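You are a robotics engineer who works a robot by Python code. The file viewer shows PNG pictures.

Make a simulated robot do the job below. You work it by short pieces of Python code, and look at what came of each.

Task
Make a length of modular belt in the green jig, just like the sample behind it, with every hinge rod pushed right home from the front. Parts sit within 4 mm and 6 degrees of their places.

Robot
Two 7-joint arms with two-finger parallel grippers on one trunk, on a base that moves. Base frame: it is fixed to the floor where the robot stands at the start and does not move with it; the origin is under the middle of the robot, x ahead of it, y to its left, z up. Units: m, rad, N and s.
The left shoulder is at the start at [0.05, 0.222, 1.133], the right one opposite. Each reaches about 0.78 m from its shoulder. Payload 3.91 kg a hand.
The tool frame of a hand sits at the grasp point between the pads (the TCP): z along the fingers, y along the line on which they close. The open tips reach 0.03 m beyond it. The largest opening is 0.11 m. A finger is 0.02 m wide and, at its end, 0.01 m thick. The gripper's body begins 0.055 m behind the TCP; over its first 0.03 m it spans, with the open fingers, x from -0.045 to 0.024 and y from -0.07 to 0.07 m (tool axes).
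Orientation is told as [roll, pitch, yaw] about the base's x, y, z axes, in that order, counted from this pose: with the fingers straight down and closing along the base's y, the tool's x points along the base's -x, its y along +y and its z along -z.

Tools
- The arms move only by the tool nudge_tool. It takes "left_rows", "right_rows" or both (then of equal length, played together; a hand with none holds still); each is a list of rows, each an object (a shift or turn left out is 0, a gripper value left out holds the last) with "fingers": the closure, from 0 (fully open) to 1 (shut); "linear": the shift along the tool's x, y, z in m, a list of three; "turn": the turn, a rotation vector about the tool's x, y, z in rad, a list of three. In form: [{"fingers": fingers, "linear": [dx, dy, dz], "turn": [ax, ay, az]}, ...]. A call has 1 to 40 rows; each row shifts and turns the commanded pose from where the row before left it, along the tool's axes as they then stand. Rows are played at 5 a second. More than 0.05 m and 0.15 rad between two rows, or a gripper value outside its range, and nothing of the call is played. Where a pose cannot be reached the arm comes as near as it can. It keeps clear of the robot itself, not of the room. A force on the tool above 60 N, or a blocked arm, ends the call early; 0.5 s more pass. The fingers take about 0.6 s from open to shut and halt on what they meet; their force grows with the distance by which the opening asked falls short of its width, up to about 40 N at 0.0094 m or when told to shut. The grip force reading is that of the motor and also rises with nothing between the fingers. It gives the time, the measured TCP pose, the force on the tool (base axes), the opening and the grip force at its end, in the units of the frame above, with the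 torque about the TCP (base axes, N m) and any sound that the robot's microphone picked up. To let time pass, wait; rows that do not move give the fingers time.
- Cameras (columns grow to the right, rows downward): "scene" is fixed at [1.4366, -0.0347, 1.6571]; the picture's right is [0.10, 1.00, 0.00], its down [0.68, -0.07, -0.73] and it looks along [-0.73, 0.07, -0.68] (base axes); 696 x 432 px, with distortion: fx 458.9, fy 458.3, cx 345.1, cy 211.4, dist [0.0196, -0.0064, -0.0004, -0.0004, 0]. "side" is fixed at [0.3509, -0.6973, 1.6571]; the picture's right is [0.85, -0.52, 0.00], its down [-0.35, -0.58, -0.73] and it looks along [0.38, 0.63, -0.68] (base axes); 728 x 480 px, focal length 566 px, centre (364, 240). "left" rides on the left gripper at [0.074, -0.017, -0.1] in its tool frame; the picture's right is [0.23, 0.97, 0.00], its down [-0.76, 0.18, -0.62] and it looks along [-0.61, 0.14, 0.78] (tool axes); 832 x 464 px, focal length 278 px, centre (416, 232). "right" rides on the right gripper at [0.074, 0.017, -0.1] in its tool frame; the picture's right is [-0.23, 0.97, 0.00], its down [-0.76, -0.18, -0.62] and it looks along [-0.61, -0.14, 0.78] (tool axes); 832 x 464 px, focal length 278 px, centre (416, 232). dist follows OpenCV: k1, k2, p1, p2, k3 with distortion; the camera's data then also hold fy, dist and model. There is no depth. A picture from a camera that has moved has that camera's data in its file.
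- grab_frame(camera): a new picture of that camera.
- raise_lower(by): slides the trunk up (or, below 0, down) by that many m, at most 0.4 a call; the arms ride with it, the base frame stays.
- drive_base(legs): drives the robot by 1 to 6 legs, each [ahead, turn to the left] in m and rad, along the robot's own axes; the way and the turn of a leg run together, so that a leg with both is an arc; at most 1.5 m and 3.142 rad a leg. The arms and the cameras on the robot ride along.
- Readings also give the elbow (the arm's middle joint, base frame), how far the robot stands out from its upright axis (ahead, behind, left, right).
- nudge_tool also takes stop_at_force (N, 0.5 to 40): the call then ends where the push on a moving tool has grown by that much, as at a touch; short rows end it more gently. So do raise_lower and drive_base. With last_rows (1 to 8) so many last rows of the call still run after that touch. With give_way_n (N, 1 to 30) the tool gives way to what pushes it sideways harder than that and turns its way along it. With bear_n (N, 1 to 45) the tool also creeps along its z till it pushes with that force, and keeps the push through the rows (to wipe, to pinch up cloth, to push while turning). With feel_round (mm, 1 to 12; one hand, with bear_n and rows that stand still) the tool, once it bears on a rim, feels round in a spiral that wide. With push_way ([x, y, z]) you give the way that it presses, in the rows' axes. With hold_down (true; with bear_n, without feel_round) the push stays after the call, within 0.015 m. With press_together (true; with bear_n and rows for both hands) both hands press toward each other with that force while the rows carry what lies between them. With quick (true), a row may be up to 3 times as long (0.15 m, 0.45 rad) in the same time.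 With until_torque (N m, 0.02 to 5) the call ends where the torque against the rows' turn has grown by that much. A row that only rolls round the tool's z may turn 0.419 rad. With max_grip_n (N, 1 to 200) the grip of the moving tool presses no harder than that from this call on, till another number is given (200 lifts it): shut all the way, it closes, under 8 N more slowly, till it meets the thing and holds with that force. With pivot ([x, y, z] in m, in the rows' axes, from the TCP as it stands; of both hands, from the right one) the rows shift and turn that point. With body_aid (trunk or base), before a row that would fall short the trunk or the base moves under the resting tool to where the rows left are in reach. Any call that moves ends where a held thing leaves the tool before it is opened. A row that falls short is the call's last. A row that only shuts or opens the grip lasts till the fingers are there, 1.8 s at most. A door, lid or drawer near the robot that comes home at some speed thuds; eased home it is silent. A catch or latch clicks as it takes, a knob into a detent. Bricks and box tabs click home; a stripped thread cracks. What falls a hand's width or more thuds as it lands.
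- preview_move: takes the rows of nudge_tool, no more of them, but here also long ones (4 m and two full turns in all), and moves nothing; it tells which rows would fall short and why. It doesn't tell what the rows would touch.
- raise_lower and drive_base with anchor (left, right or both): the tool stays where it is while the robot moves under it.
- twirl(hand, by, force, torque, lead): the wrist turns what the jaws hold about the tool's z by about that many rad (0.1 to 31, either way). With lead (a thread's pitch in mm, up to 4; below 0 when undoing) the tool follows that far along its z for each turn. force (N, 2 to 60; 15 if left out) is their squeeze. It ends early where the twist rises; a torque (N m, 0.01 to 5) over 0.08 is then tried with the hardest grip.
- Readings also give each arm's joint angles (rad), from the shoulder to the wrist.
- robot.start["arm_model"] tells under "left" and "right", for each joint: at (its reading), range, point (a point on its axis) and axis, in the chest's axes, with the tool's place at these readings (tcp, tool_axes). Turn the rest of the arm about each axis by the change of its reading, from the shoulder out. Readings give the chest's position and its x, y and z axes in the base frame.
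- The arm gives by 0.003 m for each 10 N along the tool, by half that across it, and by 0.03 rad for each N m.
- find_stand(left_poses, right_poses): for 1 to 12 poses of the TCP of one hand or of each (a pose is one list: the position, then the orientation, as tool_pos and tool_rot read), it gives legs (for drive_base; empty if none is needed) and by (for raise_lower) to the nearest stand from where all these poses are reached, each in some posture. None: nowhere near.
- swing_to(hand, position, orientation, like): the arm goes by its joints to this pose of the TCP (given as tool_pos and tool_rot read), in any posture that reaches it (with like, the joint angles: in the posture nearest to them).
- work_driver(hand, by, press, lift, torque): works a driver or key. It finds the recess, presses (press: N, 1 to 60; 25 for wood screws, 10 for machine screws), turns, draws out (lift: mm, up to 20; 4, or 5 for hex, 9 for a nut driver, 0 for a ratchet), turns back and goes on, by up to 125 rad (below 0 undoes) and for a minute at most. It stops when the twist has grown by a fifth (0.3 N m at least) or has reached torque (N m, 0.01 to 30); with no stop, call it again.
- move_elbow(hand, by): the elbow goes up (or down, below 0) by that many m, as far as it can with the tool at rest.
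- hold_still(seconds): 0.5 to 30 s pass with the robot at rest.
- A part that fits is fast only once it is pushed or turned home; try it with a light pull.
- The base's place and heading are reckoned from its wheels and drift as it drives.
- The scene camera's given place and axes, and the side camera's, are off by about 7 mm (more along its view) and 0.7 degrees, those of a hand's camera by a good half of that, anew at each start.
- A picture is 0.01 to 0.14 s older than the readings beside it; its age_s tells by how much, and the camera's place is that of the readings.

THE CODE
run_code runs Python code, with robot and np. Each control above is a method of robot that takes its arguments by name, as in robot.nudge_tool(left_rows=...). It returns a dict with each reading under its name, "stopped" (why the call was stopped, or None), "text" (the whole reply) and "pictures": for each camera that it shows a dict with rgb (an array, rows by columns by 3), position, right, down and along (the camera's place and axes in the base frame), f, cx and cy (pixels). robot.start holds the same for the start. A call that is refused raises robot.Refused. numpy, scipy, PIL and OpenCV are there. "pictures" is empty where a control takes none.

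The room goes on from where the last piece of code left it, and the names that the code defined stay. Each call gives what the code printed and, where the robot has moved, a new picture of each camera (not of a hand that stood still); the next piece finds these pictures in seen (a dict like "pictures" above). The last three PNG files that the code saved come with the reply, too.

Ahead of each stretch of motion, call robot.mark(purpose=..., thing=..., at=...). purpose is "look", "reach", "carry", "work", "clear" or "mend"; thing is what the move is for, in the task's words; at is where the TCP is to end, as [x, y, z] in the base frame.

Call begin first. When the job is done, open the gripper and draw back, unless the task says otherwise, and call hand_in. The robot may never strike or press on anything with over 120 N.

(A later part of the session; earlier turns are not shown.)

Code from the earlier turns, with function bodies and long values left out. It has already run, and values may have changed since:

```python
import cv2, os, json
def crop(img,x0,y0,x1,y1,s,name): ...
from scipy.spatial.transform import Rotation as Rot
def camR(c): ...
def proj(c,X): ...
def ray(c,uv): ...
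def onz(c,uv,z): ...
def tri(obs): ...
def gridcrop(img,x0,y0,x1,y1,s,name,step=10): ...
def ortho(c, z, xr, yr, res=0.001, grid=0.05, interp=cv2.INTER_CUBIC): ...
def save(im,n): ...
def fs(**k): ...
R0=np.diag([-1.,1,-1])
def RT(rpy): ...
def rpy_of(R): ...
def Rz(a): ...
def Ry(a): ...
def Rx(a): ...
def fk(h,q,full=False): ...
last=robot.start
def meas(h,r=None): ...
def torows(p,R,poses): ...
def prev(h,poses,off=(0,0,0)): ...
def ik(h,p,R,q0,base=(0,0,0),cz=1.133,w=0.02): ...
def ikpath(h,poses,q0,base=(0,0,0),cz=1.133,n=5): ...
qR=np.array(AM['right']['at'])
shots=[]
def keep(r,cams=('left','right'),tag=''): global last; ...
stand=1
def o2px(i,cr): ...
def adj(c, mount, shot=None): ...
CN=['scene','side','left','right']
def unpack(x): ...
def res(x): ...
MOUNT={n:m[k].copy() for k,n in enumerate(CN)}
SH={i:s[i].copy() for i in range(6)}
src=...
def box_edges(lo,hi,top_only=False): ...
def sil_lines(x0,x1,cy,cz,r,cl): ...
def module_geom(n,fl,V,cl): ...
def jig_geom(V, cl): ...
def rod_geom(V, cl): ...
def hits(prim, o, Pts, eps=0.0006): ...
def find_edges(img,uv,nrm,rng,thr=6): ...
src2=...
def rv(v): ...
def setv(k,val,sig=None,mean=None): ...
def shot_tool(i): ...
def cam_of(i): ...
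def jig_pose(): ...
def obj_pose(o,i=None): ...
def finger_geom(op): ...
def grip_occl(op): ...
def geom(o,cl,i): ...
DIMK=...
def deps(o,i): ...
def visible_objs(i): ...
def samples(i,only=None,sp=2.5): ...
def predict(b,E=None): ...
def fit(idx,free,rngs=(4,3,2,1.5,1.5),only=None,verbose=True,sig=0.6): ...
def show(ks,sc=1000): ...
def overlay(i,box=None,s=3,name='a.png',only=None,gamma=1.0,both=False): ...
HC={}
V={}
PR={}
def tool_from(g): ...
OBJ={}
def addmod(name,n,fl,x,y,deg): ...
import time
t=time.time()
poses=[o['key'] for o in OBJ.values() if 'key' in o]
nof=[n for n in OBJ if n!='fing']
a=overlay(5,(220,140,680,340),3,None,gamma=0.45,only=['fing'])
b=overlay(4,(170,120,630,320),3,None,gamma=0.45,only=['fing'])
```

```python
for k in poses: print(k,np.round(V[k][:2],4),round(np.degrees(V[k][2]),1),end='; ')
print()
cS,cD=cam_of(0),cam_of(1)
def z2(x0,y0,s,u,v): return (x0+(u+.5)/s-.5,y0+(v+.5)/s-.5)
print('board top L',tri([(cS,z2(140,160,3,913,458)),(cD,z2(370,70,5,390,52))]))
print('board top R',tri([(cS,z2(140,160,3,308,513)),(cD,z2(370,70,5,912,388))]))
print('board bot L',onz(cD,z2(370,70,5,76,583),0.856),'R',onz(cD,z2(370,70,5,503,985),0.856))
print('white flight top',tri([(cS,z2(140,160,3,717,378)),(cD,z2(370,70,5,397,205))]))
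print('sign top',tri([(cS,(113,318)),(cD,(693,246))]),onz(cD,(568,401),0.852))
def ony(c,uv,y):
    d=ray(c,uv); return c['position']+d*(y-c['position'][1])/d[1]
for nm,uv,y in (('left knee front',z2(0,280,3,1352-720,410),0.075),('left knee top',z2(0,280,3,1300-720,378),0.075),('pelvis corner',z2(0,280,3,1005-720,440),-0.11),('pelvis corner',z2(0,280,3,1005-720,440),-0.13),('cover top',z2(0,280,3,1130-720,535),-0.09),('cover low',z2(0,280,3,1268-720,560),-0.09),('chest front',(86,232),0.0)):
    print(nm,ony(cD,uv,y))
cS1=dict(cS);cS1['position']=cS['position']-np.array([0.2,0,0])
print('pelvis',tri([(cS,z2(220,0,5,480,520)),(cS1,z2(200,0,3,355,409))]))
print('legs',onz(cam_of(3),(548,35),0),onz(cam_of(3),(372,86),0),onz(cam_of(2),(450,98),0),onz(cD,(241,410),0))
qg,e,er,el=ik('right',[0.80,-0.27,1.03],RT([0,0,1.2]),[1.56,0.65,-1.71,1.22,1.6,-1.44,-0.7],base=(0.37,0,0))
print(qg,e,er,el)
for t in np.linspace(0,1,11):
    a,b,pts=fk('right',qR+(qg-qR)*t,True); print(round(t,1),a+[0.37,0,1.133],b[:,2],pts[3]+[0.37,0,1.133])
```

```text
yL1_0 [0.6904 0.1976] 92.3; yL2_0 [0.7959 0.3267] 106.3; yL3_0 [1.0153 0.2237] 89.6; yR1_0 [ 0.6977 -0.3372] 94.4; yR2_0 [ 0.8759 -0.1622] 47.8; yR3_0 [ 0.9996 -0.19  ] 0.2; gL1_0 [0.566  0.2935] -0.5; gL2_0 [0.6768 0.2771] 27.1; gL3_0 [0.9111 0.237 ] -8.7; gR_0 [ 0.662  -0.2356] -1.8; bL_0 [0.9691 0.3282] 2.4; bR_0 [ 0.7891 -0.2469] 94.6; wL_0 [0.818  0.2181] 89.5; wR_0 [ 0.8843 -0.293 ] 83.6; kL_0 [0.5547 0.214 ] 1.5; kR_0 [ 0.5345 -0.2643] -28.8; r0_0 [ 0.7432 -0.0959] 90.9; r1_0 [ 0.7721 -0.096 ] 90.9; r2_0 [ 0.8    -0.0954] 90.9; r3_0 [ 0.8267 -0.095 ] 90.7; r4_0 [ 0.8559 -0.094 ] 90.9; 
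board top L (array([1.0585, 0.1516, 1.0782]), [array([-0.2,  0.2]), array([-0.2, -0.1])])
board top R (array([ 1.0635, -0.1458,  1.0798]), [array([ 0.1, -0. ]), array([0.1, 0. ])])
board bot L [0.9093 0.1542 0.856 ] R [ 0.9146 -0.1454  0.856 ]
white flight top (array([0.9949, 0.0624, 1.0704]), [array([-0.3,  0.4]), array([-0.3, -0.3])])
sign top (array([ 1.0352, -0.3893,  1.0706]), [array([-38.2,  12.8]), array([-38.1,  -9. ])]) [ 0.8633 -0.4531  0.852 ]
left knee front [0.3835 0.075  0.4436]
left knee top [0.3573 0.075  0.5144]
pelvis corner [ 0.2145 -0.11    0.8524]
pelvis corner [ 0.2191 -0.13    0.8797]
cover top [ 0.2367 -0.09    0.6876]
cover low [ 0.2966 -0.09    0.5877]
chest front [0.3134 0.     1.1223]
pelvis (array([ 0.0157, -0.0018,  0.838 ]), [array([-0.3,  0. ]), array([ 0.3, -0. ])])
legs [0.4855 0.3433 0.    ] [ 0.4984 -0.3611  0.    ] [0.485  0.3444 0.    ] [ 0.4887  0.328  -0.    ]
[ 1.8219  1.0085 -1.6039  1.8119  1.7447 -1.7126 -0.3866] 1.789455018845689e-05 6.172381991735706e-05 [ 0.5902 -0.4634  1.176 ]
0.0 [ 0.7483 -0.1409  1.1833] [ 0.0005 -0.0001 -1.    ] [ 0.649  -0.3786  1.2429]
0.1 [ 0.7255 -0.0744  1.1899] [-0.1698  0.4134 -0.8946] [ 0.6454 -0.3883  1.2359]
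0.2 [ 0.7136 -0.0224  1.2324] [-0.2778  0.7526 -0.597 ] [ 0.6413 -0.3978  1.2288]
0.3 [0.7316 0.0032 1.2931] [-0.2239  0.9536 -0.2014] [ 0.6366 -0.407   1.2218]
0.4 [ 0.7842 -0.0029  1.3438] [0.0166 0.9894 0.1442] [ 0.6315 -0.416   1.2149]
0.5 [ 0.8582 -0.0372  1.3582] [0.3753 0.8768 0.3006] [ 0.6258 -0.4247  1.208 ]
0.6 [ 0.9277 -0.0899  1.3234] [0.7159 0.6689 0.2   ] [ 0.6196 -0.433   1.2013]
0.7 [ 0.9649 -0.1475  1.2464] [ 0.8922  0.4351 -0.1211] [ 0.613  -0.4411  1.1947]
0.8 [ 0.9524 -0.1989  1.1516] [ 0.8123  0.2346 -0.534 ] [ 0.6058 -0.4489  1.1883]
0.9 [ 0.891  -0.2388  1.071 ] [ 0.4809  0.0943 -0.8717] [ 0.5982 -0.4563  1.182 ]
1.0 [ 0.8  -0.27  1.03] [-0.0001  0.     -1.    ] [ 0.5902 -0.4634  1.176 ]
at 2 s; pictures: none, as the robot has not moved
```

```python
src3 = r'''
from scipy.ndimage import gaussian_filter1d
def Rtool(yaw,lean=0.,pitch=0.):
    # yaw about z; lean about the closing axis (positive: the wrist goes to the camera's side); pitch about base y (positive: fingers point ahead)
    return Ry(-pitch)@Rz(yaw)@Ry(-lean)@R0
def path(p0,R0_,wps,vmax=0.042,wmax=0.135,smooth=0.3,end=0.25,start=0.35):
    Ps=[np.array(p0,float)];Qs=[Rot.from_matrix(R0_).as_quat()];p,R=np.array(p0,float),R0_; ds=0.02
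    for w in wps:
        p1,R1=np.array(w[0],float),w[1]; r_=Rot.from_matrix(R1@R.T).as_rotvec()
        d=max(np.linalg.norm(p1-p)/vmax,np.linalg.norm(r_)/wmax,1e-3); n=max(2,int(np.ceil(d/ds)))
        for t in np.linspace(0,1,n+1)[1:]:
            Ps.append(p+(p1-p)*t); q=Rot.from_matrix(rv(r_*t)@R).as_quat(); Qs.append(q if q@Qs[-1]>0 else -q)
        p,R=p1,R1
    A=np.hstack([Ps,Qs]); k=min(len(A)-1,int(4*smooth/ds)+1)
    if smooth>0 and len(wps)>1:
        Ap=np.vstack([2*A[0]-A[k:0:-1],A,2*A[-1]-A[-2:-k-2:-1]]); B=gaussian_filter1d(Ap,min(smooth/ds,k/4),axis=0)[k:-k]; B[0]=A[0];B[-1]=A[-1];A=B
    Rr=Rot.from_quat(A[:,3:]); st=np.maximum(np.linalg.norm(np.diff(A[:,:3],axis=0),axis=1)/vmax,(Rr[1:]*Rr[:-1].inv()).magnitude()/wmax)
    s=np.r_[0,np.cumsum(st)]; n=1
    while True:
        i=np.arange(n); v=np.minimum(1,np.minimum(start+0.33*i,end+0.3*i[::-1]))
        if v.sum()>=s[-1]: break
        n+=1
    sk=np.cumsum(v)/v.sum()*s[-1]; out=[]
    for x in sk:
        a=np.array([np.interp(x,s,A[:,j]) for j in range(7)]); out.append([a[:3],Rot.from_quat(a[3:]).as_matrix(),None])
    return out
def clo(op): return float(np.clip(1-op/0.11,0,1))
def boxpts(lo,hi,d=0.01):
    ax=[np.linspace(a,b,max(2,int((b-a)/d)+2)) for a,b in zip(lo,hi)]
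    G=np.stack(np.meshgrid(*ax,indexing='ij'),-1).reshape(-1,3)
    return G[(np.isclose(G,lo)|np.isclose(G,hi)).any(1)]
def handpts(h,op):
    s=1 if h=='left' else -1; w=max(0.056,op/2+0.016)
    F=np.vstack([boxpts((-.0105,min(k*op/2,k*(op/2+t)),z0),(.0115,max(k*op/2,k*(op/2+t)),z1),0.005) for k in(1,-1) for t,z0,z1 in((0.01,0.01,0.03),(0.016,-0.055,0.01))])
    B=np.vstack([boxpts((-.045,-w,-.085),(.025,w,-.053)),boxpts((-.047,-.058,-.135),(.04,.058,-.085)),boxpts((-.042,-.042,-.24),(.042,.042,-.135),0.02),
                 boxpts((.05,-s*.017-.028,-.14),(.108,-s*.017+.028,-.08))])
    return F,B
def sdbox(Q,lo,hi):
    d=np.maximum(np.array(lo)-Q,Q-np.array(hi)); return np.linalg.norm(np.maximum(d,0),axis=1)+np.minimum(d.max(1),0)
def obstacles(skip=()):
    ob=[]
    u=np.array([0.1492,0.0026,0.2235]);u/=np.linalg.norm(u); y=np.array([-0.0175,1,0]);y-=u*(y@u);y/=np.linalg.norm(y); n=np.cross(u,y)
    Rb=np.array([u,y,n]).T; pb=np.array([0.912,0.004,0.856])
    ob.append(('board',pb,Rb,(-0.003,-0.151,-0.01),(0.27,0.151,0.002)));ob.append(('sample',pb,Rb,(0.005,-0.142,0),(0.228,0.142,0.022)))
    for yy in(0.06,-0.06): ob.append(('sflight',pb,Rb,(0.015,yy-.004,0),(0.228,yy+.004,0.052)))
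    ob.append(('easel',np.zeros(3),np.eye(3),(0.99,-0.11,0.85),(1.07,0.115,0.97)))
    ob.append(('bench',np.zeros(3),np.eye(3),(0.449,-1.2,0.8),(1.07,0.38,V['zt'][0])))
    ob.append(('sign',np.zeros(3),np.eye(3),(0.86,-0.95,0.85),(1.1,-0.44,1.12)))
    for o in OBJ.values():
        if o['name'] in skip or o['fr'] in('F','left','right'): continue
        p,R=obj_pose(o)
        for pr in geom(o,np.array([0,0,1.]),0)[2]:
            if pr[0]=='b': ob.append((o['name'],p,R,pr[1],pr[2]))
            else: ob.append((o['name'],p,R,(pr[1],pr[3]-pr[5],pr[4]-pr[5]),(pr[2],pr[3]+pr[5],pr[4]+pr[5])))
    return ob
def clearance(h,poses,op,skip=(),extra=None):
    F,B=handpts(h,op); ob=obstacles(skip); out=[]
    for nm,Pn in(('fingers',F),('body',B))+((('held',extra),) if extra is not None else ()):
        best=(9,'',0)
        for k,ps in enumerate(poses):
            Q=Pn@ps[1].T+ps[0]
            for n,p,R,lo,hi in ob:
                if n not in('bench','sign','easel','board','sample','sflight') and np.linalg.norm(p-ps[0])>0.3: continue
                d=sdbox((Q-p)@R,lo,hi).min()
                if d<best[0]: best=(round(float(d),4),n,k)
        out.append((nm,)+best)
    return out
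def st_T(k=None):
    st=V[f'st{stand if k is None else k}']; return rv([0,0,st[2]]),np.array([st[0],st[1],0])
def w2b(p,R):
    B,t=st_T(); c=np.array([0.55,0,0]); return B.T@(np.array(p)-c-t)+c,B.T@R
def b2w(p,R):
    B,t=st_T(); c=np.array([0.55,0,0]); return B@(np.array(p)-c)+c+t,B@R
def now(h): return b2w(*meas(h))
def play(plans,starts=None,quiet=False,**kw):
    # plans: {hand: list of [p,R,fingers]} in the world frame
    global last
    n=max(len(v) for v in plans.values()); rows={}
    for h,ps in plans.items():
        p,R=(starts or {}).get(h) or now(h); rows[h]=torows(p,R,ps); rows[h]+=[{'linear':[0,0,0]}]*(n-len(ps))
    k=int(np.ceil(n/40)); m=int(np.ceil(n/k))
    for j in range(k):
        r=robot.nudge_tool(**{h+'_rows':v[j*m:(j+1)*m] for h,v in rows.items()},**kw); last=r
        if r['stopped']: print('STOPPED',r['stopped']); break
    extra=[l for l in r['text'].split('\n') if not l.split(':')[0] in r]
    if extra: print(extra)
    if not quiet:
        for h,ps in plans.items():
            p,R=now(h); print(h,'t',r['time_s'],'rows',n,'at',p,'err mm',np.round((p-ps[-1][0])*1000,1),'mrad',np.round(Rot.from_matrix(R@ps[-1][1].T).as_rotvec()*1000),'F',r[h+'_wrist_force'],'open',r[h+'_opening'],'grip',r[h+'_grasp_force'],'q',r[h+'_joint angles'],'chest z',r['chest position'][2])
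    return r
def check(h,ps):
    p,R=now(h); step=int(np.ceil(len(ps)/40)); sub=ps[::-1][::step][::-1]
    return robot.preview_move(**{h+'_rows':torows(p,R,[(a[0],a[1]) for a in sub])})['text']
def snap(c,tag=''):
    g=dict(robot.grab_frame(camera=c)['pictures'][c]); g['name']=c; g['tag']=tag; g['stand']=stand
    g['r']={k:v for k,v in last.items() if k not in('pictures','arm_model')}; g['objs']=[dict(o) for o in OBJ.values()]
    shots.append(g); i=len(shots)-1
    if c in('left','right'): g['tool']=tool_from(g); setv(f's{i}',np.zeros(6),[0.0015]*3+[0.0007]*3)
    return i
def mark(purpose,thing,p): robot.mark(purpose=purpose,thing=thing,at=[round(float(v),4) for v in w2b(p,np.eye(3))[0]])
def around(i,pt,w=110,h=80):
    u,v=proj(cam_of(i),pt); return (u-w,v-h,u+w,v+h)
'''
open('mot.py','w').write(src3); exec(src3)
d=np.radians
def tipgrip(name,yaw,lean,depth,pitch=0.,off=(0,0,0)):
    p,Rm=obj_pose(OBJ[name]); R=Rtool(yaw,lean,pitch)
    tip=p+np.array([0,0,V['T'][0]-depth+0.0102*abs(np.sin(lean))])+np.array(off)
    return tip-R[:,2]*0.03,R
g=tipgrip('yR3',d(90.2),d(12),0.007); print(g[0],g[1][:,2],g[1][:,0],clearance('right',[g],0.06,skip=['yR3']))
print(ik('right',g[0],g[1],qg,base=(0.385,0,0)))
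g=tipgrip('yL3',d(-0.4),d(8),0.007,off=(0,0.008,0)); print(g[0],g[1][:,2],clearance('left',[g],0.07,skip=['yL3']))
print(ik('left',g[0],g[1],[1.6,0.25,-1.7,0.65,1.76,-1.2,0.47],base=(0.385,0,0)))
qg,e,er,el=ik('right',[0.86,-0.26,1.10],RT([0,0,1.57]),qg,base=(0.385,0,0)); print(qg,e,er)
```

```text
[ 0.9996 -0.1962  0.8877] [-0.0007  0.2079 -0.9781] [ 0.0034 -0.9781 -0.2079] [('fingers', 0.0061, 'bench', 0), ('body', 0.0175, 'board', 0)]
(array([ 1.4672,  0.3425, -1.5745,  0.6482,  1.7448, -1.4092, -1.2935]), np.float64(0.00010380459889453322), np.float64(0.0004737583241503593), array([ 0.7205, -0.3034,  1.1033]))
[1.0111 0.2317 0.8874] [ 0.1392 -0.001  -0.9903] [('fingers', 0.0062, 'bench', 0), ('body', 0.0165, 'board', 0)]
(array([ 1.5619,  0.4114, -1.8153,  0.8231,  1.6797, -1.2555,  0.4042]), np.float64(9.288170312414228e-06), np.float64(4.0419582133176435e-05), array([0.7155, 0.3235, 1.1257]))
[ 1.9072  0.8217 -1.5447  1.506   1.7883 -1.8549 -0.8515] 1.430568291511459e-05 7.914668064464539e-05
at 2 s; pictures: none, as the robot has not moved
```

```python
robot.mark(purpose='reach',thing='far right yellow module',at=[0.86,-0.26,1.10])
r=robot.swing_to(hand='right',position=[0.675,-0.26,1.10],orientation=[0,0,1.57],like=[float(v) for v in qg]); last=r
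print(r['stopped'],r['time_s'],r['right_tool_pos'],r['right_tool_rot'],r['right_joint angles'],r['right_elbow'],r['chest position'])
if not r['stopped']:
    i6=snap('right','swung')
    r=robot.drive_base(legs=[[0.185,0.0]]); last=r; stand=2; setv('st2',[0,0,0],[0.003,0.003,0.005])
    print(r['text'])
    i7=snap('left','F');i8=snap('right','F');print(i6,i7,i8)
```

```text
None 7.5 [0.6752, -0.2582, 1.1001] [0.001, 0.001, 1.571] [1.908, 0.81, -1.539, 1.492, 1.787, -1.861, -0.859] [0.4555, -0.4243, 1.207] [0.1995, 0.0004, 1.1315]
time_s: 13.2
left_tool_pos: [0.6466, 0.1589, 1.1854]
left_tool_rot: [-0.001, -0.002, -0.005]
left_wrist_force: [-0.2, 0.1, -0.5]
left_ft_torque: [-0.01, -0.02, -0.01]
left_opening: 0.1102
left_grasp_force: 0.0
left_joint angles: [2.201, 0.792, -1.401, 1.983, 2.262, -1.915, 1.356]
left_elbow: [0.5744, 0.4203, 1.2662]
right_tool_pos: [0.8189, -0.2631, 1.0998]
right_tool_rot: [-0.001, -0.002, 1.565]
right_wrist_force: [0.0, -0.4, -0.2]
right_ft_torque: [0.0, 0.0, -0.03]
right_opening: 0.1099
right_grasp_force: 0.1
right_joint angles: [1.906, 0.81, -1.539, 1.492, 1.787, -1.859, -0.855]
right_elbow: [0.5991, -0.4266, 1.2041]
trunk travel left (down, up): [-0.373, 0.11]
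robot x, y, heading: [0.3431, -0.0015, -0.007]
stands out: [0.547, 0.293, 0.483, 0.487]
chest position: [0.3437, -0.0022, 1.131]
chest axes: [[1.0, -0.0075, 0.0], [0.0075, 1.0, 0.0], [0.0, 0.0, 1.0]]
stops so far: 1
stopped in leg 1: the robot was blocked (the scanner: something stands in the base's way); the commanded pose is now the measured one
6 7 8
at 13 s; pictures: scene, right, left, side
```

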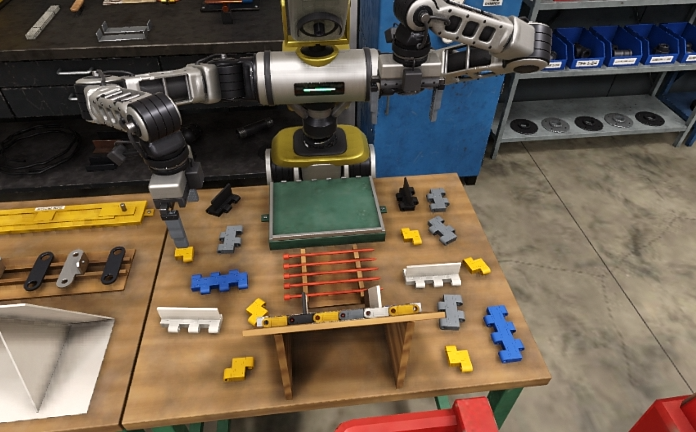

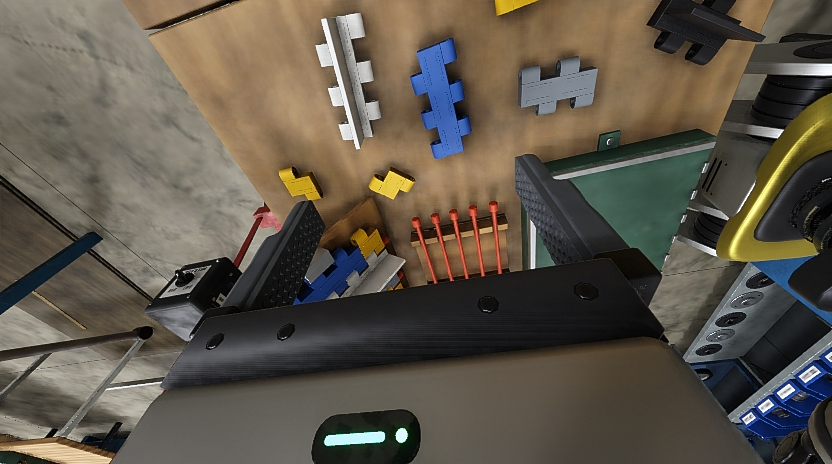

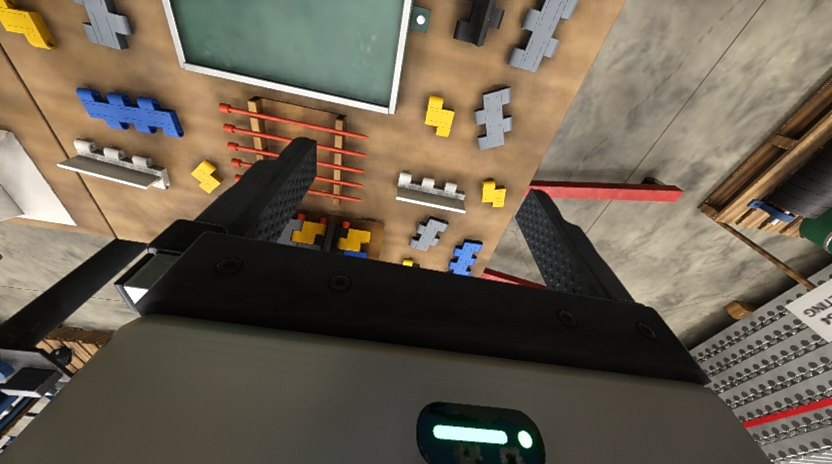

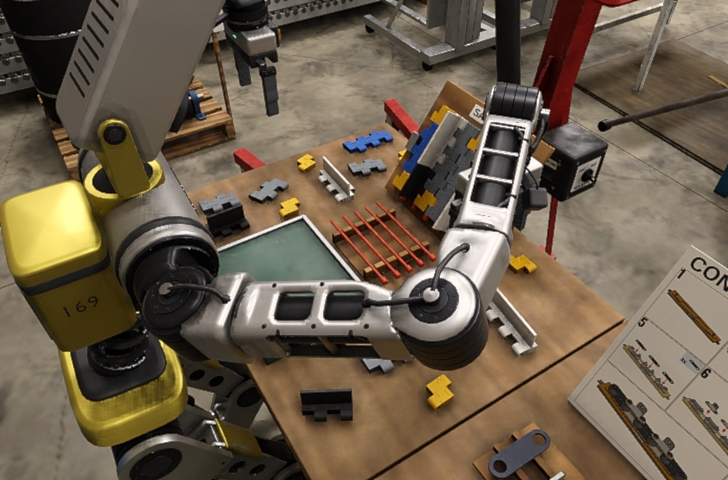

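```python
def finger_geom(op):
    E=[];prim=[];zt=V['fz'][0];x1,x2,x3,o3=V['fw']
    for s in(1,-1):
        y=s*(op/2+V['fo'][0]); y3=s*(op/2+V['fo'][0]+o3)
        a=np.array([x2,y,zt]);b=np.array([x3,y3,0.0])
        E+=[[a+(b-a)*0.08,b],[(x1-0.002,y,zt),(x2+0.002,y,zt)],[(x1,y+s*0.0007,zt),(x1,y+s*0.004,zt)]]
    return np.array(E,float),np.ones(6,bool),prim
setv('fw',[0.011,-0.009,-0.008,0.0],[0.0015,0.0015,0.002,0.001]); setv('fz',0.0305,0.0007); setv('fo',0.0003,0.0006)
def grip_occl(op):
    prim=[('b',(-0.046,-0.075,-0.095),(0.0255,0.075,-0.0525))]
    for s in(1,-1):
        for (t,z1,w) in((0.0125,0.0315,0.0125),(0.018,0.012,0.0125),(0.021,-0.02,0.014)):
            a,b=s*(op/2-0.0005),s*(op/2+t); prim.append(('b',(-0.010,min(a,b),-0.056),(w,max(a,b),z1)))
    return prim
shots[6]['mask']=[[(560,0),(832,0),(832,464),(640,464)]] if False else []
hs=[i for i,g in enumerate(shots) if 'tool' in g]
fit([6,7,8],['s6','s7','s8','st2'],rngs=(5,4,3,2),only=nof)
fit(hs,['fw','fz','fo'],rngs=(4,3,2),only=['fing'])
fit(range(9),poses+['jig','zt','zr','st0','st2','pp','fw','fz','fo']+['m_'+n for n in CN]+[f's{i}' for i in hs]+DIMK['mod']+DIMK['jig']+DIMK['rod'],rngs=(3,2,2,1.5,1.5))
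show(['jig','zt','zr','st0','st2','pp','fw','fz','fo']+['m_'+n for n in CN]+[f's{i}' for i in hs]+DIMK['mod']+DIMK['jig']+DIMK['rod'])
overlay(8,(260,0,780,290),3,'a.png',gamma=0.7); overlay(6,(260,0,780,290),3,'b.png',gamma=0.7)
crop(shots[8]['rgb'],300,0,620,170,5,'c.png')
```

```text
n 3056 median |r| 0.19 px
n 310 median |r| 0.64 px
n 8667 median |r| 0.15 px
jig [591.53  -5.2  879.1   18.02] +- [0.56 0.45 1.15 1.35]
zt [848.91] +- [1.17]
zr [873.23] +- [1.14]
st0 [-2.38 -0.38  0.13] +- [0.75 0.75 1.36]
st2 [1.81 0.41 0.4 ] +- [0.69 0.71 1.26]
pp [-362.17 -554.65] +- [168.39 227.07]
fw [10.58 -8.67 -8.67 -0.04] +- [0.6  0.67 0.76 0.28]
fz [30.4] +- [0.66]
fo [0.59] +- [0.38]
m_scene [-4.69  0.22 -6.75 -0.28  3.71 -6.98] +- [1.47 1.85 1.07 2.11 1.66 1.35]
m_side [ -9.27 -10.5   -0.04  -0.32   2.69   3.89] +- [1.04 1.32 1.05 1.4  1.32 1.43]
m_left [-2.18 -4.18 -5.41 -3.96  2.98  2.51] +- [1.38 1.21 1.   0.26 0.7  0.93]
m_right [-4.28 -4.97 -2.15  3.3  -3.14 -4.5 ] +- [1.22 1.11 1.   0.27 0.68 0.96]
s2 [-0.05 -0.17 -0.1   0.05  0.03  0.19] +- [1.13 1.3  1.18 0.59 0.59 0.53]
s3 [-0.36  0.25  0.37 -0.35 -0.08  0.45] +- [1.05 1.23 1.19 0.58 0.59 0.45]
s4 [-0.21 -0.6   0.47  0.1  -0.36 -0.11] +- [1.02 1.18 1.08 0.52 0.51 0.4 ]
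s5 [-0.78  0.39 -0.27 -0.11  0.18 -0.33] +- [0.97 1.14 0.94 0.48 0.49 0.36]
s6 [ 0.44  0.41 -0.25 -0.58  0.15  0.21] +- [1.21 1.09 0.95 0.52 0.54 0.37]
s7 [-0.19  0.52 -0.19  0.08 -0.16 -0.44] +- [1.01 1.2  1.15 0.59 0.58 0.39]
s8 [0.53 0.07 0.11 0.02 0.18 0.22] +- [1.25 1.07 1.14 0.59 0.58 0.39]
T [13.41] +- [0.21]
b [12.33] +- [0.05]
ge [0.61] +- [0.08]
gk [0.31] +- [0.05]
gke [0.35] +- [0.1]
hp [20.02] +- [0.09]
ft [4.68] +- [0.11]
fh [48.32] +- [0.25]
fe [0.98] +- [0.13]
jw [128.21] +- [0.17]
jl [101.9] +- [0.17]
jt [7.56] +- [0.11]
jh [5.91] +- [0.26]
th [4.01] +- [0.37]
tw [13.51] +- [0.48]
tt [4.65] +- [0.26]
jf [101.36] +- [0.42]
ph [30.] +- [5.]
pf [106.76] +- [0.24]
rr [1.75] +- [0.07]
hr [4.75] +- [0.27]
hl [12.12] +- [0.53]
rl [194.99] +- [5.]
tl [12.] +- [2.]
at 13 s; pictures: a.png, b.png, c.png
```

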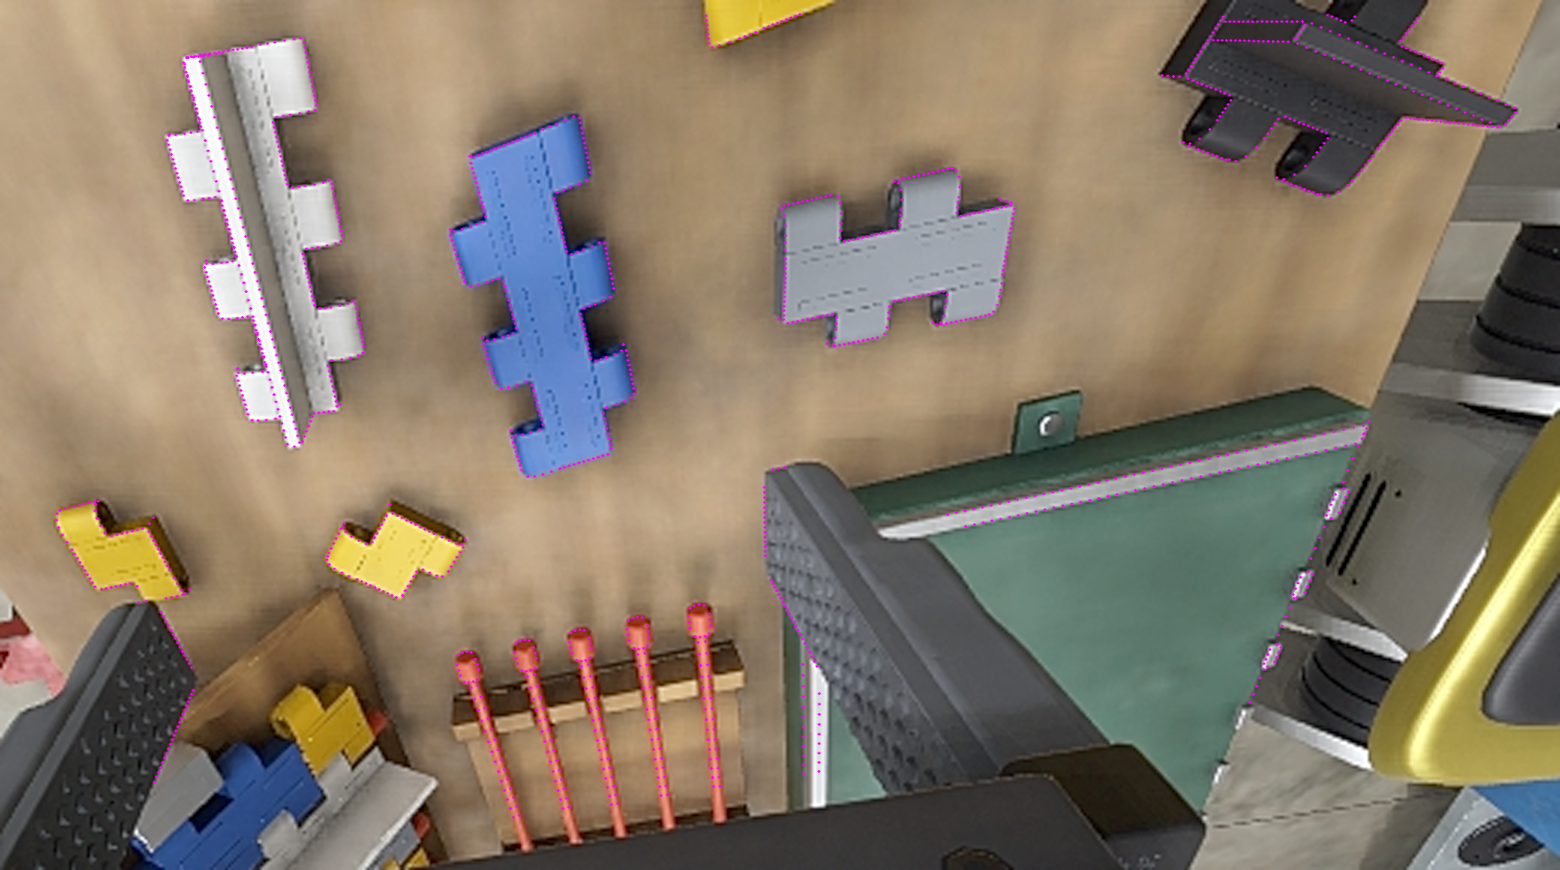

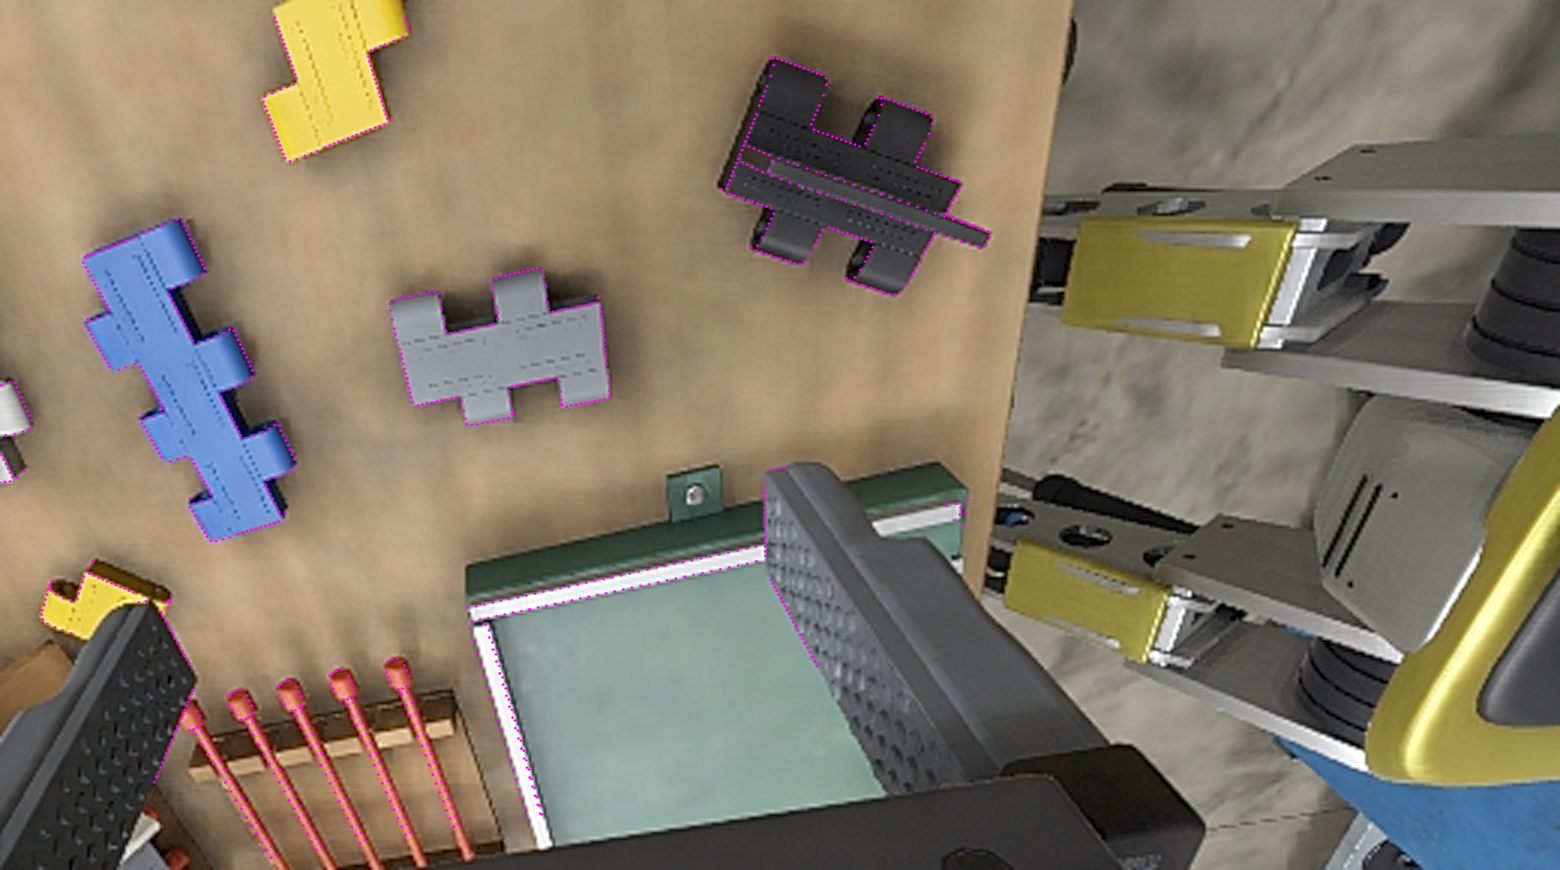

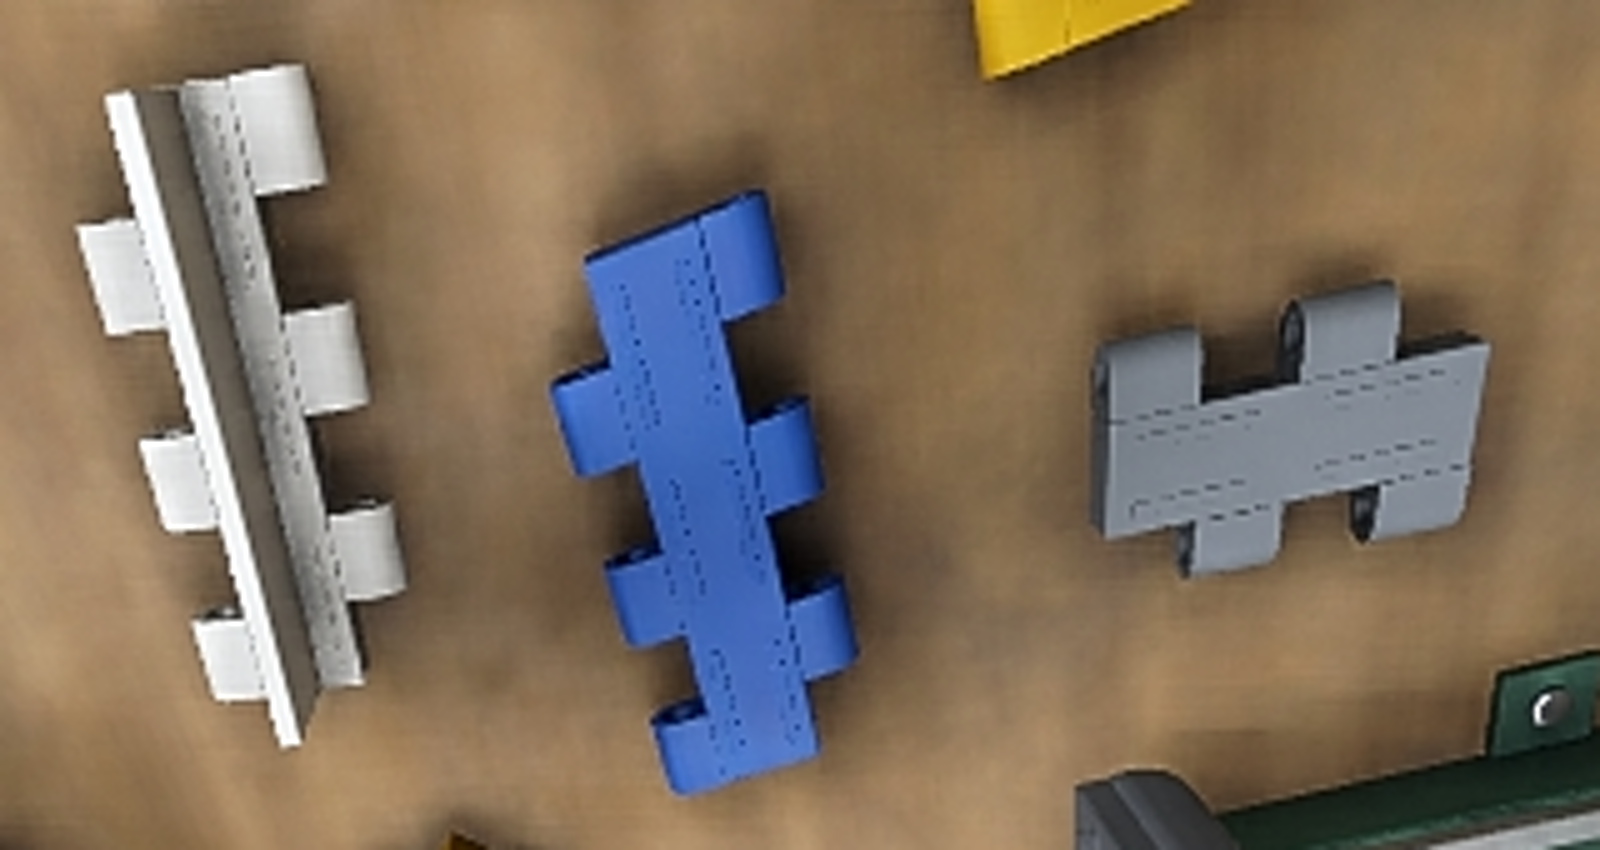

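```python
def jig_geom(V,cl):
    w=V['jw'][0];l=V['jl'][0];t=V['jt'][0];h=V['jh'][0];h2=V['jh2'][0];th=V['th'][0];th2=V['th2'][0];tw=V['tw'][0];tt=V['tt'][0];jf=V['jf'][0];ph=V['ph'][0];pf=V['pf'][0];lf=V['lf'][0]
    E=[];ok=[];prim=[]
    for s in (1,-1):
        E+=[[(-jf,s*w,h),(l-0.002,s*w,h)],[(-jf,s*(w+t),h2),(l,s*(w+t),h2)],[(-jf,s*w,h),(-jf,s*(w+t),h2)]];ok+=[True]*3
        prim.append(('b',(-jf,min(s*w,s*(w+t)),0),(l+t,max(s*w,s*(w+t)),min(h,h2))))
        prim.append(('b',(-jf,min(s*(w+t*.8),s*(w+t)),0),(l+t,max(s*(w+t*.8),s*(w+t)),h+0.8*(h2-h))))
    E+=[[(l,-w+.002,h),(l,w-.002,h)],[(l+t,-w,h2),(l+t,w,h2)]];ok+=[True]*2
    prim.append(('b',(l,-w,0),(l+t,w,min(h,h2))));prim.append(('b',(l+.8*t,-w,0),(l+t,w,h+0.8*(h2-h))))
    for k in range(6):
        y=(k-2.5)*0.04; a,b=y-tw/2,y+tw/2
        E+=[[(-lf,a,th),(-lf,b,th)],[(-lf-tt,a,th2),(-lf-tt,b,th2)],[(-lf,a,th),(-lf-tt,a,th2)],[(-lf,b,th),(-lf-tt,b,th2)]];ok+=[True]*4
        prim.append(('b',(-lf-tt,a,0),(-lf,b,min(th,th2))))
    prim.append(('b',(-pf,-w-t,-ph),(l+t,w+t,0)))
    E.append([(-pf,-w-t,0),(-pf,w+t,0)]);ok.append(True)
    return np.array(E,float),np.array(ok),prim
setv('jh2',0.008,0.005);setv('th2',0.005,0.004);setv('lf',0.102,0.0005); PR['jh']=(np.array([0.006]),np.array([0.004]))
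DIMK['jig']+=['jh2','th2','lf']
fit(range(9),['jig']+DIMK['jig'],rngs=(3,3,2,2,1.5,1.5),only=['jig'])
show(['jig']+DIMK['jig'])
overlay(6,(400,140,600,290),5,'a.png',gamma=0.7,both=True)
overlay(7,(160,40,420,130),6,'b.png',gamma=0.7,both=True)
overlay(3,(420,105,630,175),7,'c.png',gamma=0.7,both=True)
```

```text
n 1326 median |r| 0.14 px
jig [591.64  -5.18 878.15  18.23] +- [0.52 0.06 0.37 0.71]
jw [128.11] +- [0.09]
jl [101.24] +- [0.54]
jt [7.68] +- [0.12]
jh [6.83] +- [0.41]
th [4.7] +- [0.54]
tw [13.5] +- [0.46]
tt [4.69] +- [0.26]
jf [101.5] +- [0.64]
ph [30.] +- [5.]
pf [106.76] +- [0.54]
jh2 [7.07] +- [0.41]
th2 [5.16] +- [0.54]
lf [101.98] +- [0.49]
at 13 s; pictures: a.png, b.png, c.png
```

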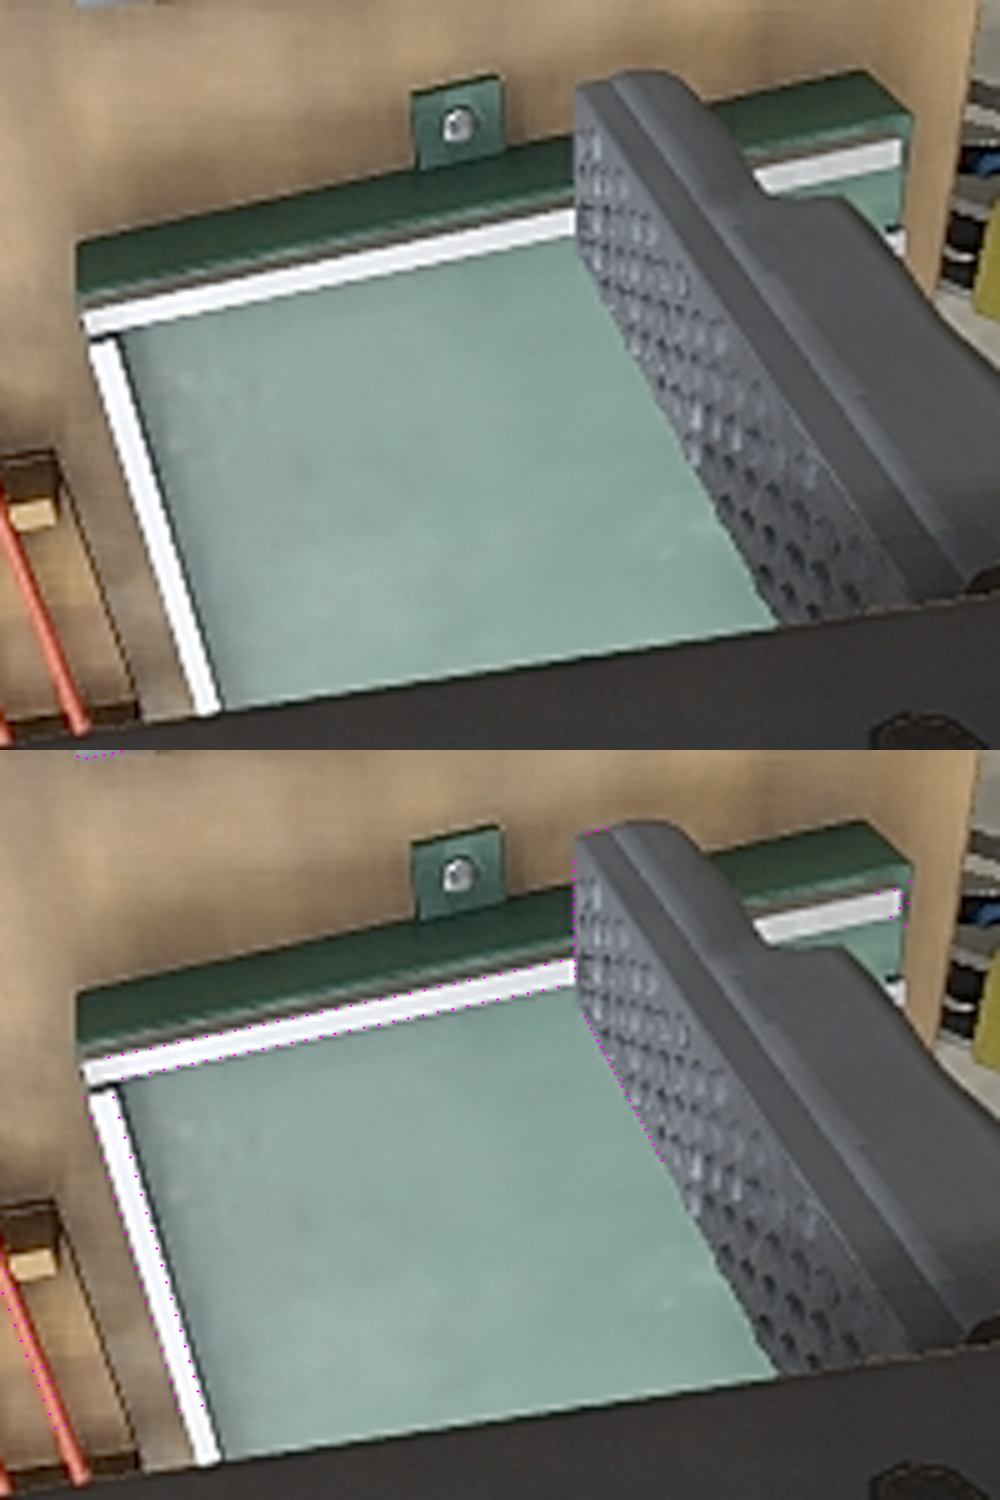

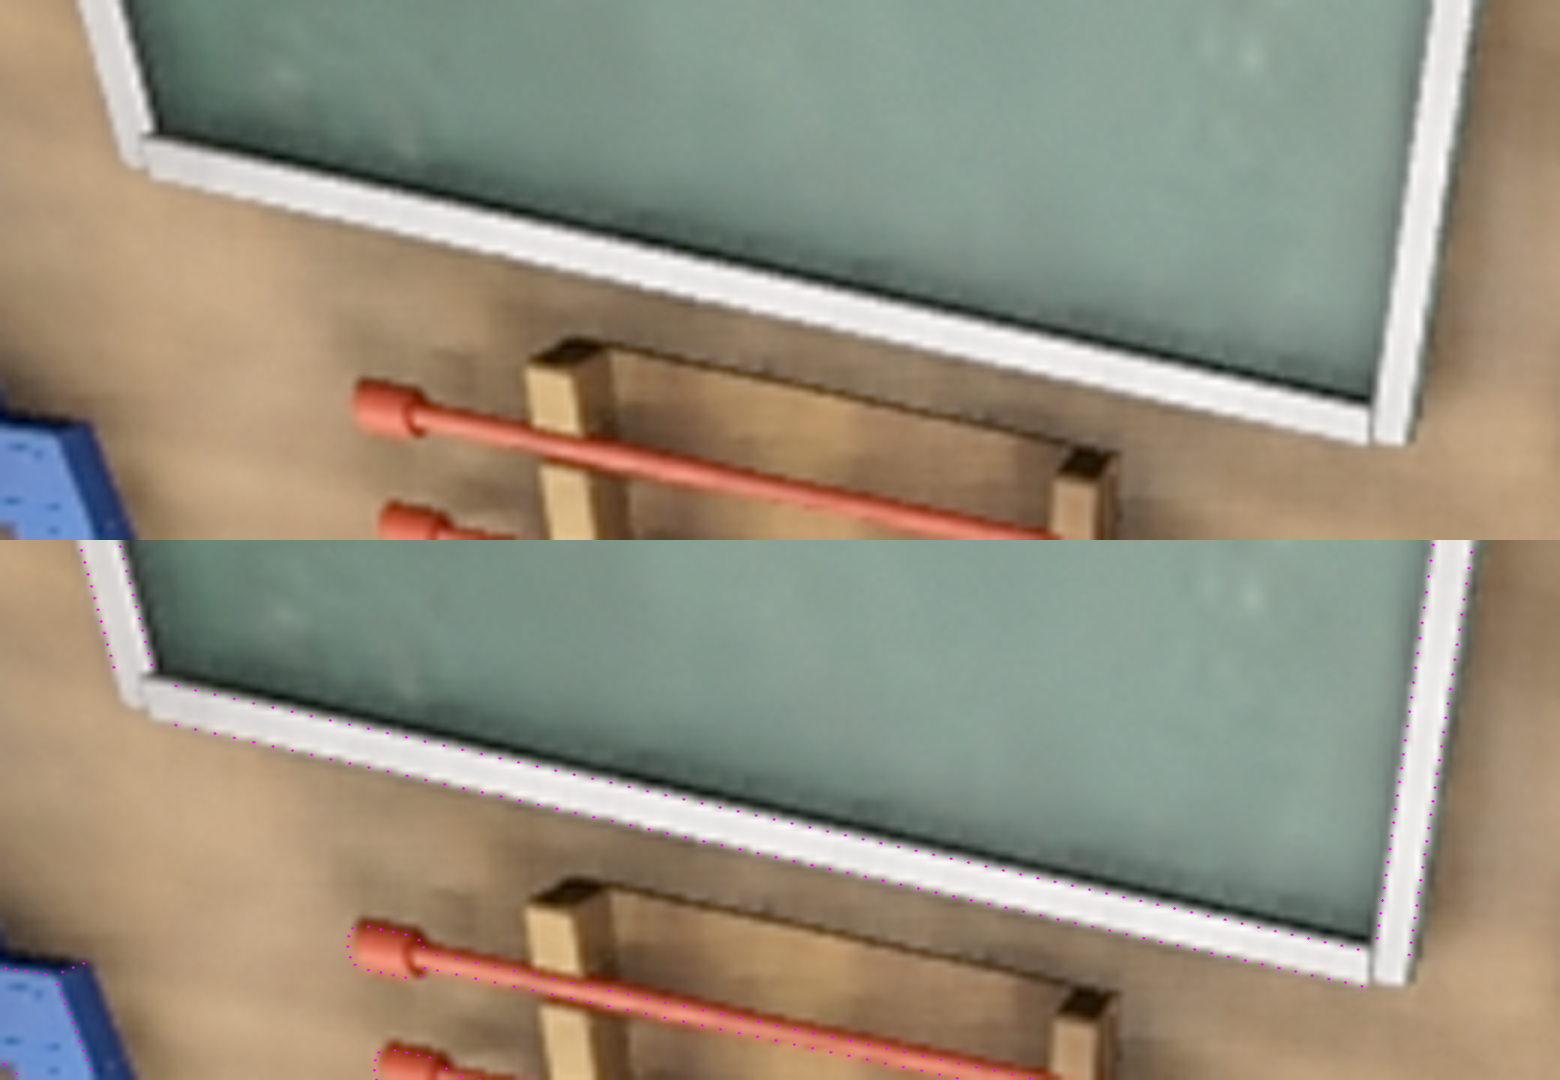

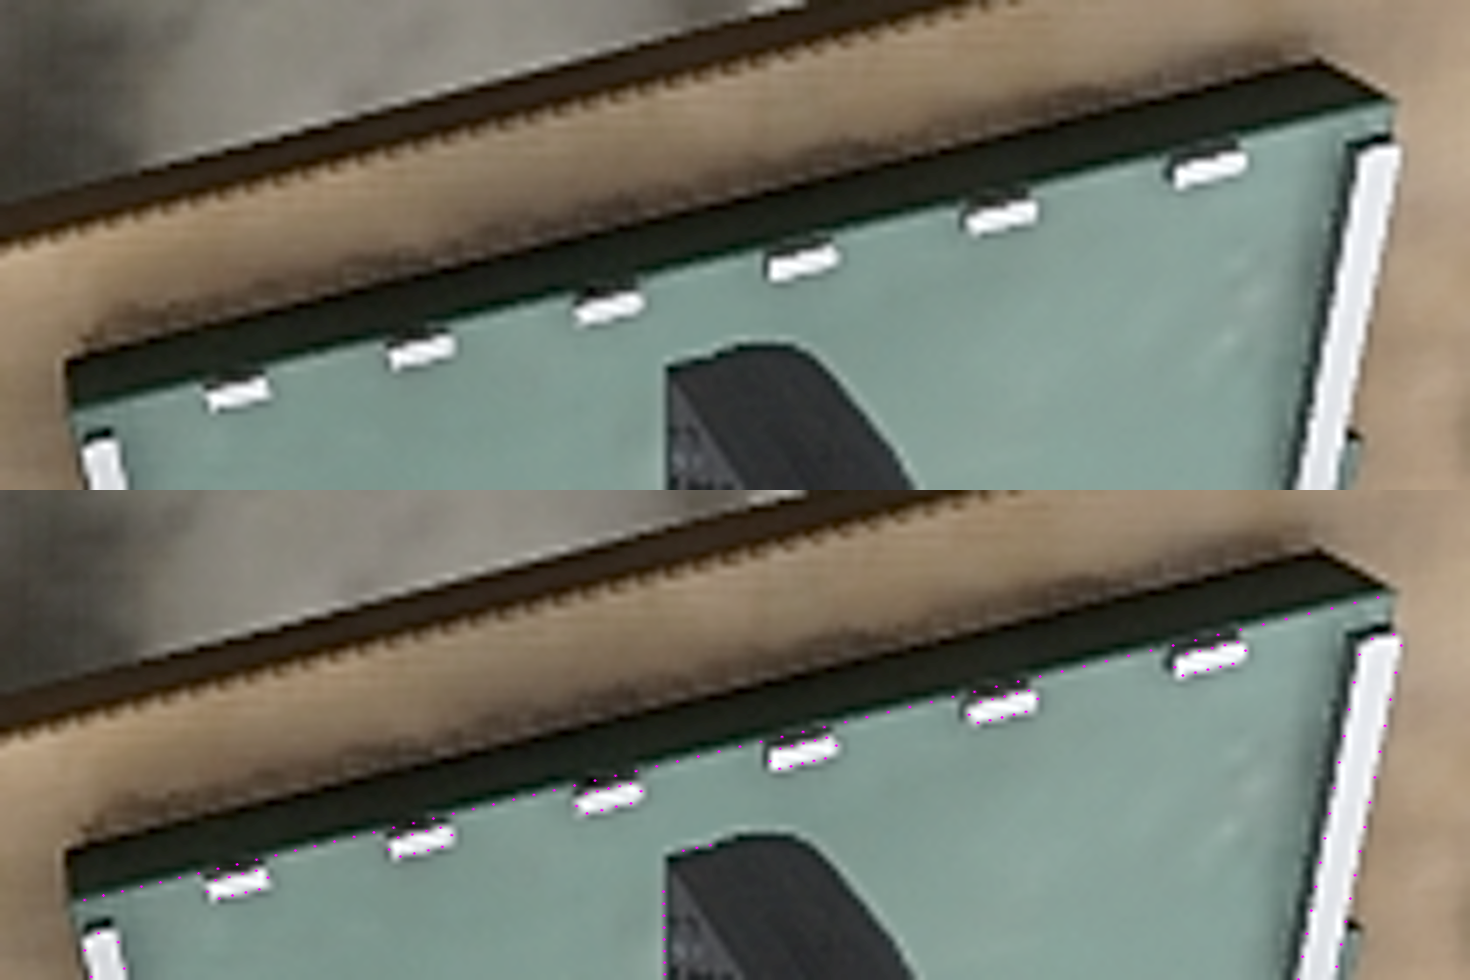

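```python
def jig_geom(V,cl):
    w=V['jw'][0];l=V['jl'][0];t=V['jt'][0];h=V['jh'][0];h2=V['jh2'][0];th=V['th'][0];tw=V['tw'][0];tt=V['tt'][0];jf=V['jf'][0];ph=V['ph'][0];pf=V['pf'][0];lf=V['lf'][0]
    E=[];ok=[];prim=[]
    for s in (1,-1):
        lo=(-jf,min(s*w,s*(w+t)),0);hi=(l+t,max(s*w,s*(w+t)),h)
        E+=box_edges(lo,hi,True);ok+=[True]*4;prim.append(('b',lo,hi))
    lo=(l,-w+.002,0);hi=(l+t,w-.002,h2);E+=box_edges(lo,hi,True);ok+=[False,False,True,True];prim.append(('b',lo,hi))
    for k in range(6):
        y=(k-2.5)*0.04; lo=(-lf-tt,y-tw/2,0);hi=(-lf,y+tw/2,th)
        E+=box_edges(lo,hi,True);ok+=[True]*4;prim.append(('b',lo,hi))
    prim.append(('b',(-pf,-w-t,-ph),(l+t,w+t,0)))
    E.append([(-pf,-w-t,0),(-pf,w+t,0)]);ok.append(True)
    return np.array(E,float),np.array(ok),prim
DIMK['jig'].remove('th2'); V['tt'][0]=0.004;V['tw'][0]=0.012; PR['lf']=(np.array([0.1015]),np.array([0.001]))
for i,g in enumerate(shots): g['skip']=list(g.get('skip',[]))+[f'r{k}' for k in range(5)]
fit(range(9),['jig']+DIMK['jig'],rngs=(2,2,1.5,1.5),only=['jig'])
show(['jig']+DIMK['jig'])
a0=V['yR2_0'][2]
for yaw in (a0+np.pi/2,a0-np.pi/2):
    for lean in (-10,0,10):
        g=tipgrip('yR2',yaw,d(lean),0.005); print(round(np.degrees(yaw)),lean,clearance('right',[g],0.05,skip=['yR2']))
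```

```text
n 1344 median |r| 0.11 px
jig [591.    -5.19 878.2   18.38] +- [0.91 0.06 0.38 0.66]
jw [128.11] +- [0.08]
jl [100.1] +- [0.92]
jt [7.7] +- [0.11]
jh [6.84] +- [0.4]
th [4.92] +- [0.46]
tw [13.51] +- [0.48]
tt [4.63] +- [0.26]
jf [100.88] +- [0.98]
ph [30.] +- [5.]
pf [106.13] +- [0.92]
jh2 [11.45] +- [0.49]
lf [101.39] +- [0.9]
138 -10 [('fingers', -0.0039, 'sample', 0), ('body', 0.0193, 'sample', 0)]
138 0 [('fingers', -0.0045, 'sample', 0), ('body', 0.0077, 'sample', 0)]
138 10 [('fingers', -0.0037, 'sample', 0), ('body', 0.0049, 'sample', 0)]
-42 -10 [('fingers', -0.003, 'sample', 0), ('body', 0.0056, 'sample', 0)]
-42 0 [('fingers', -0.0046, 'sample', 0), ('body', 0.0064, 'sample', 0)]
-42 10 [('fingers', -0.0037, 'sample', 0), ('body', 0.01, 'sample', 0)]
at 13 s; pictures: none, as the robot has not moved
```

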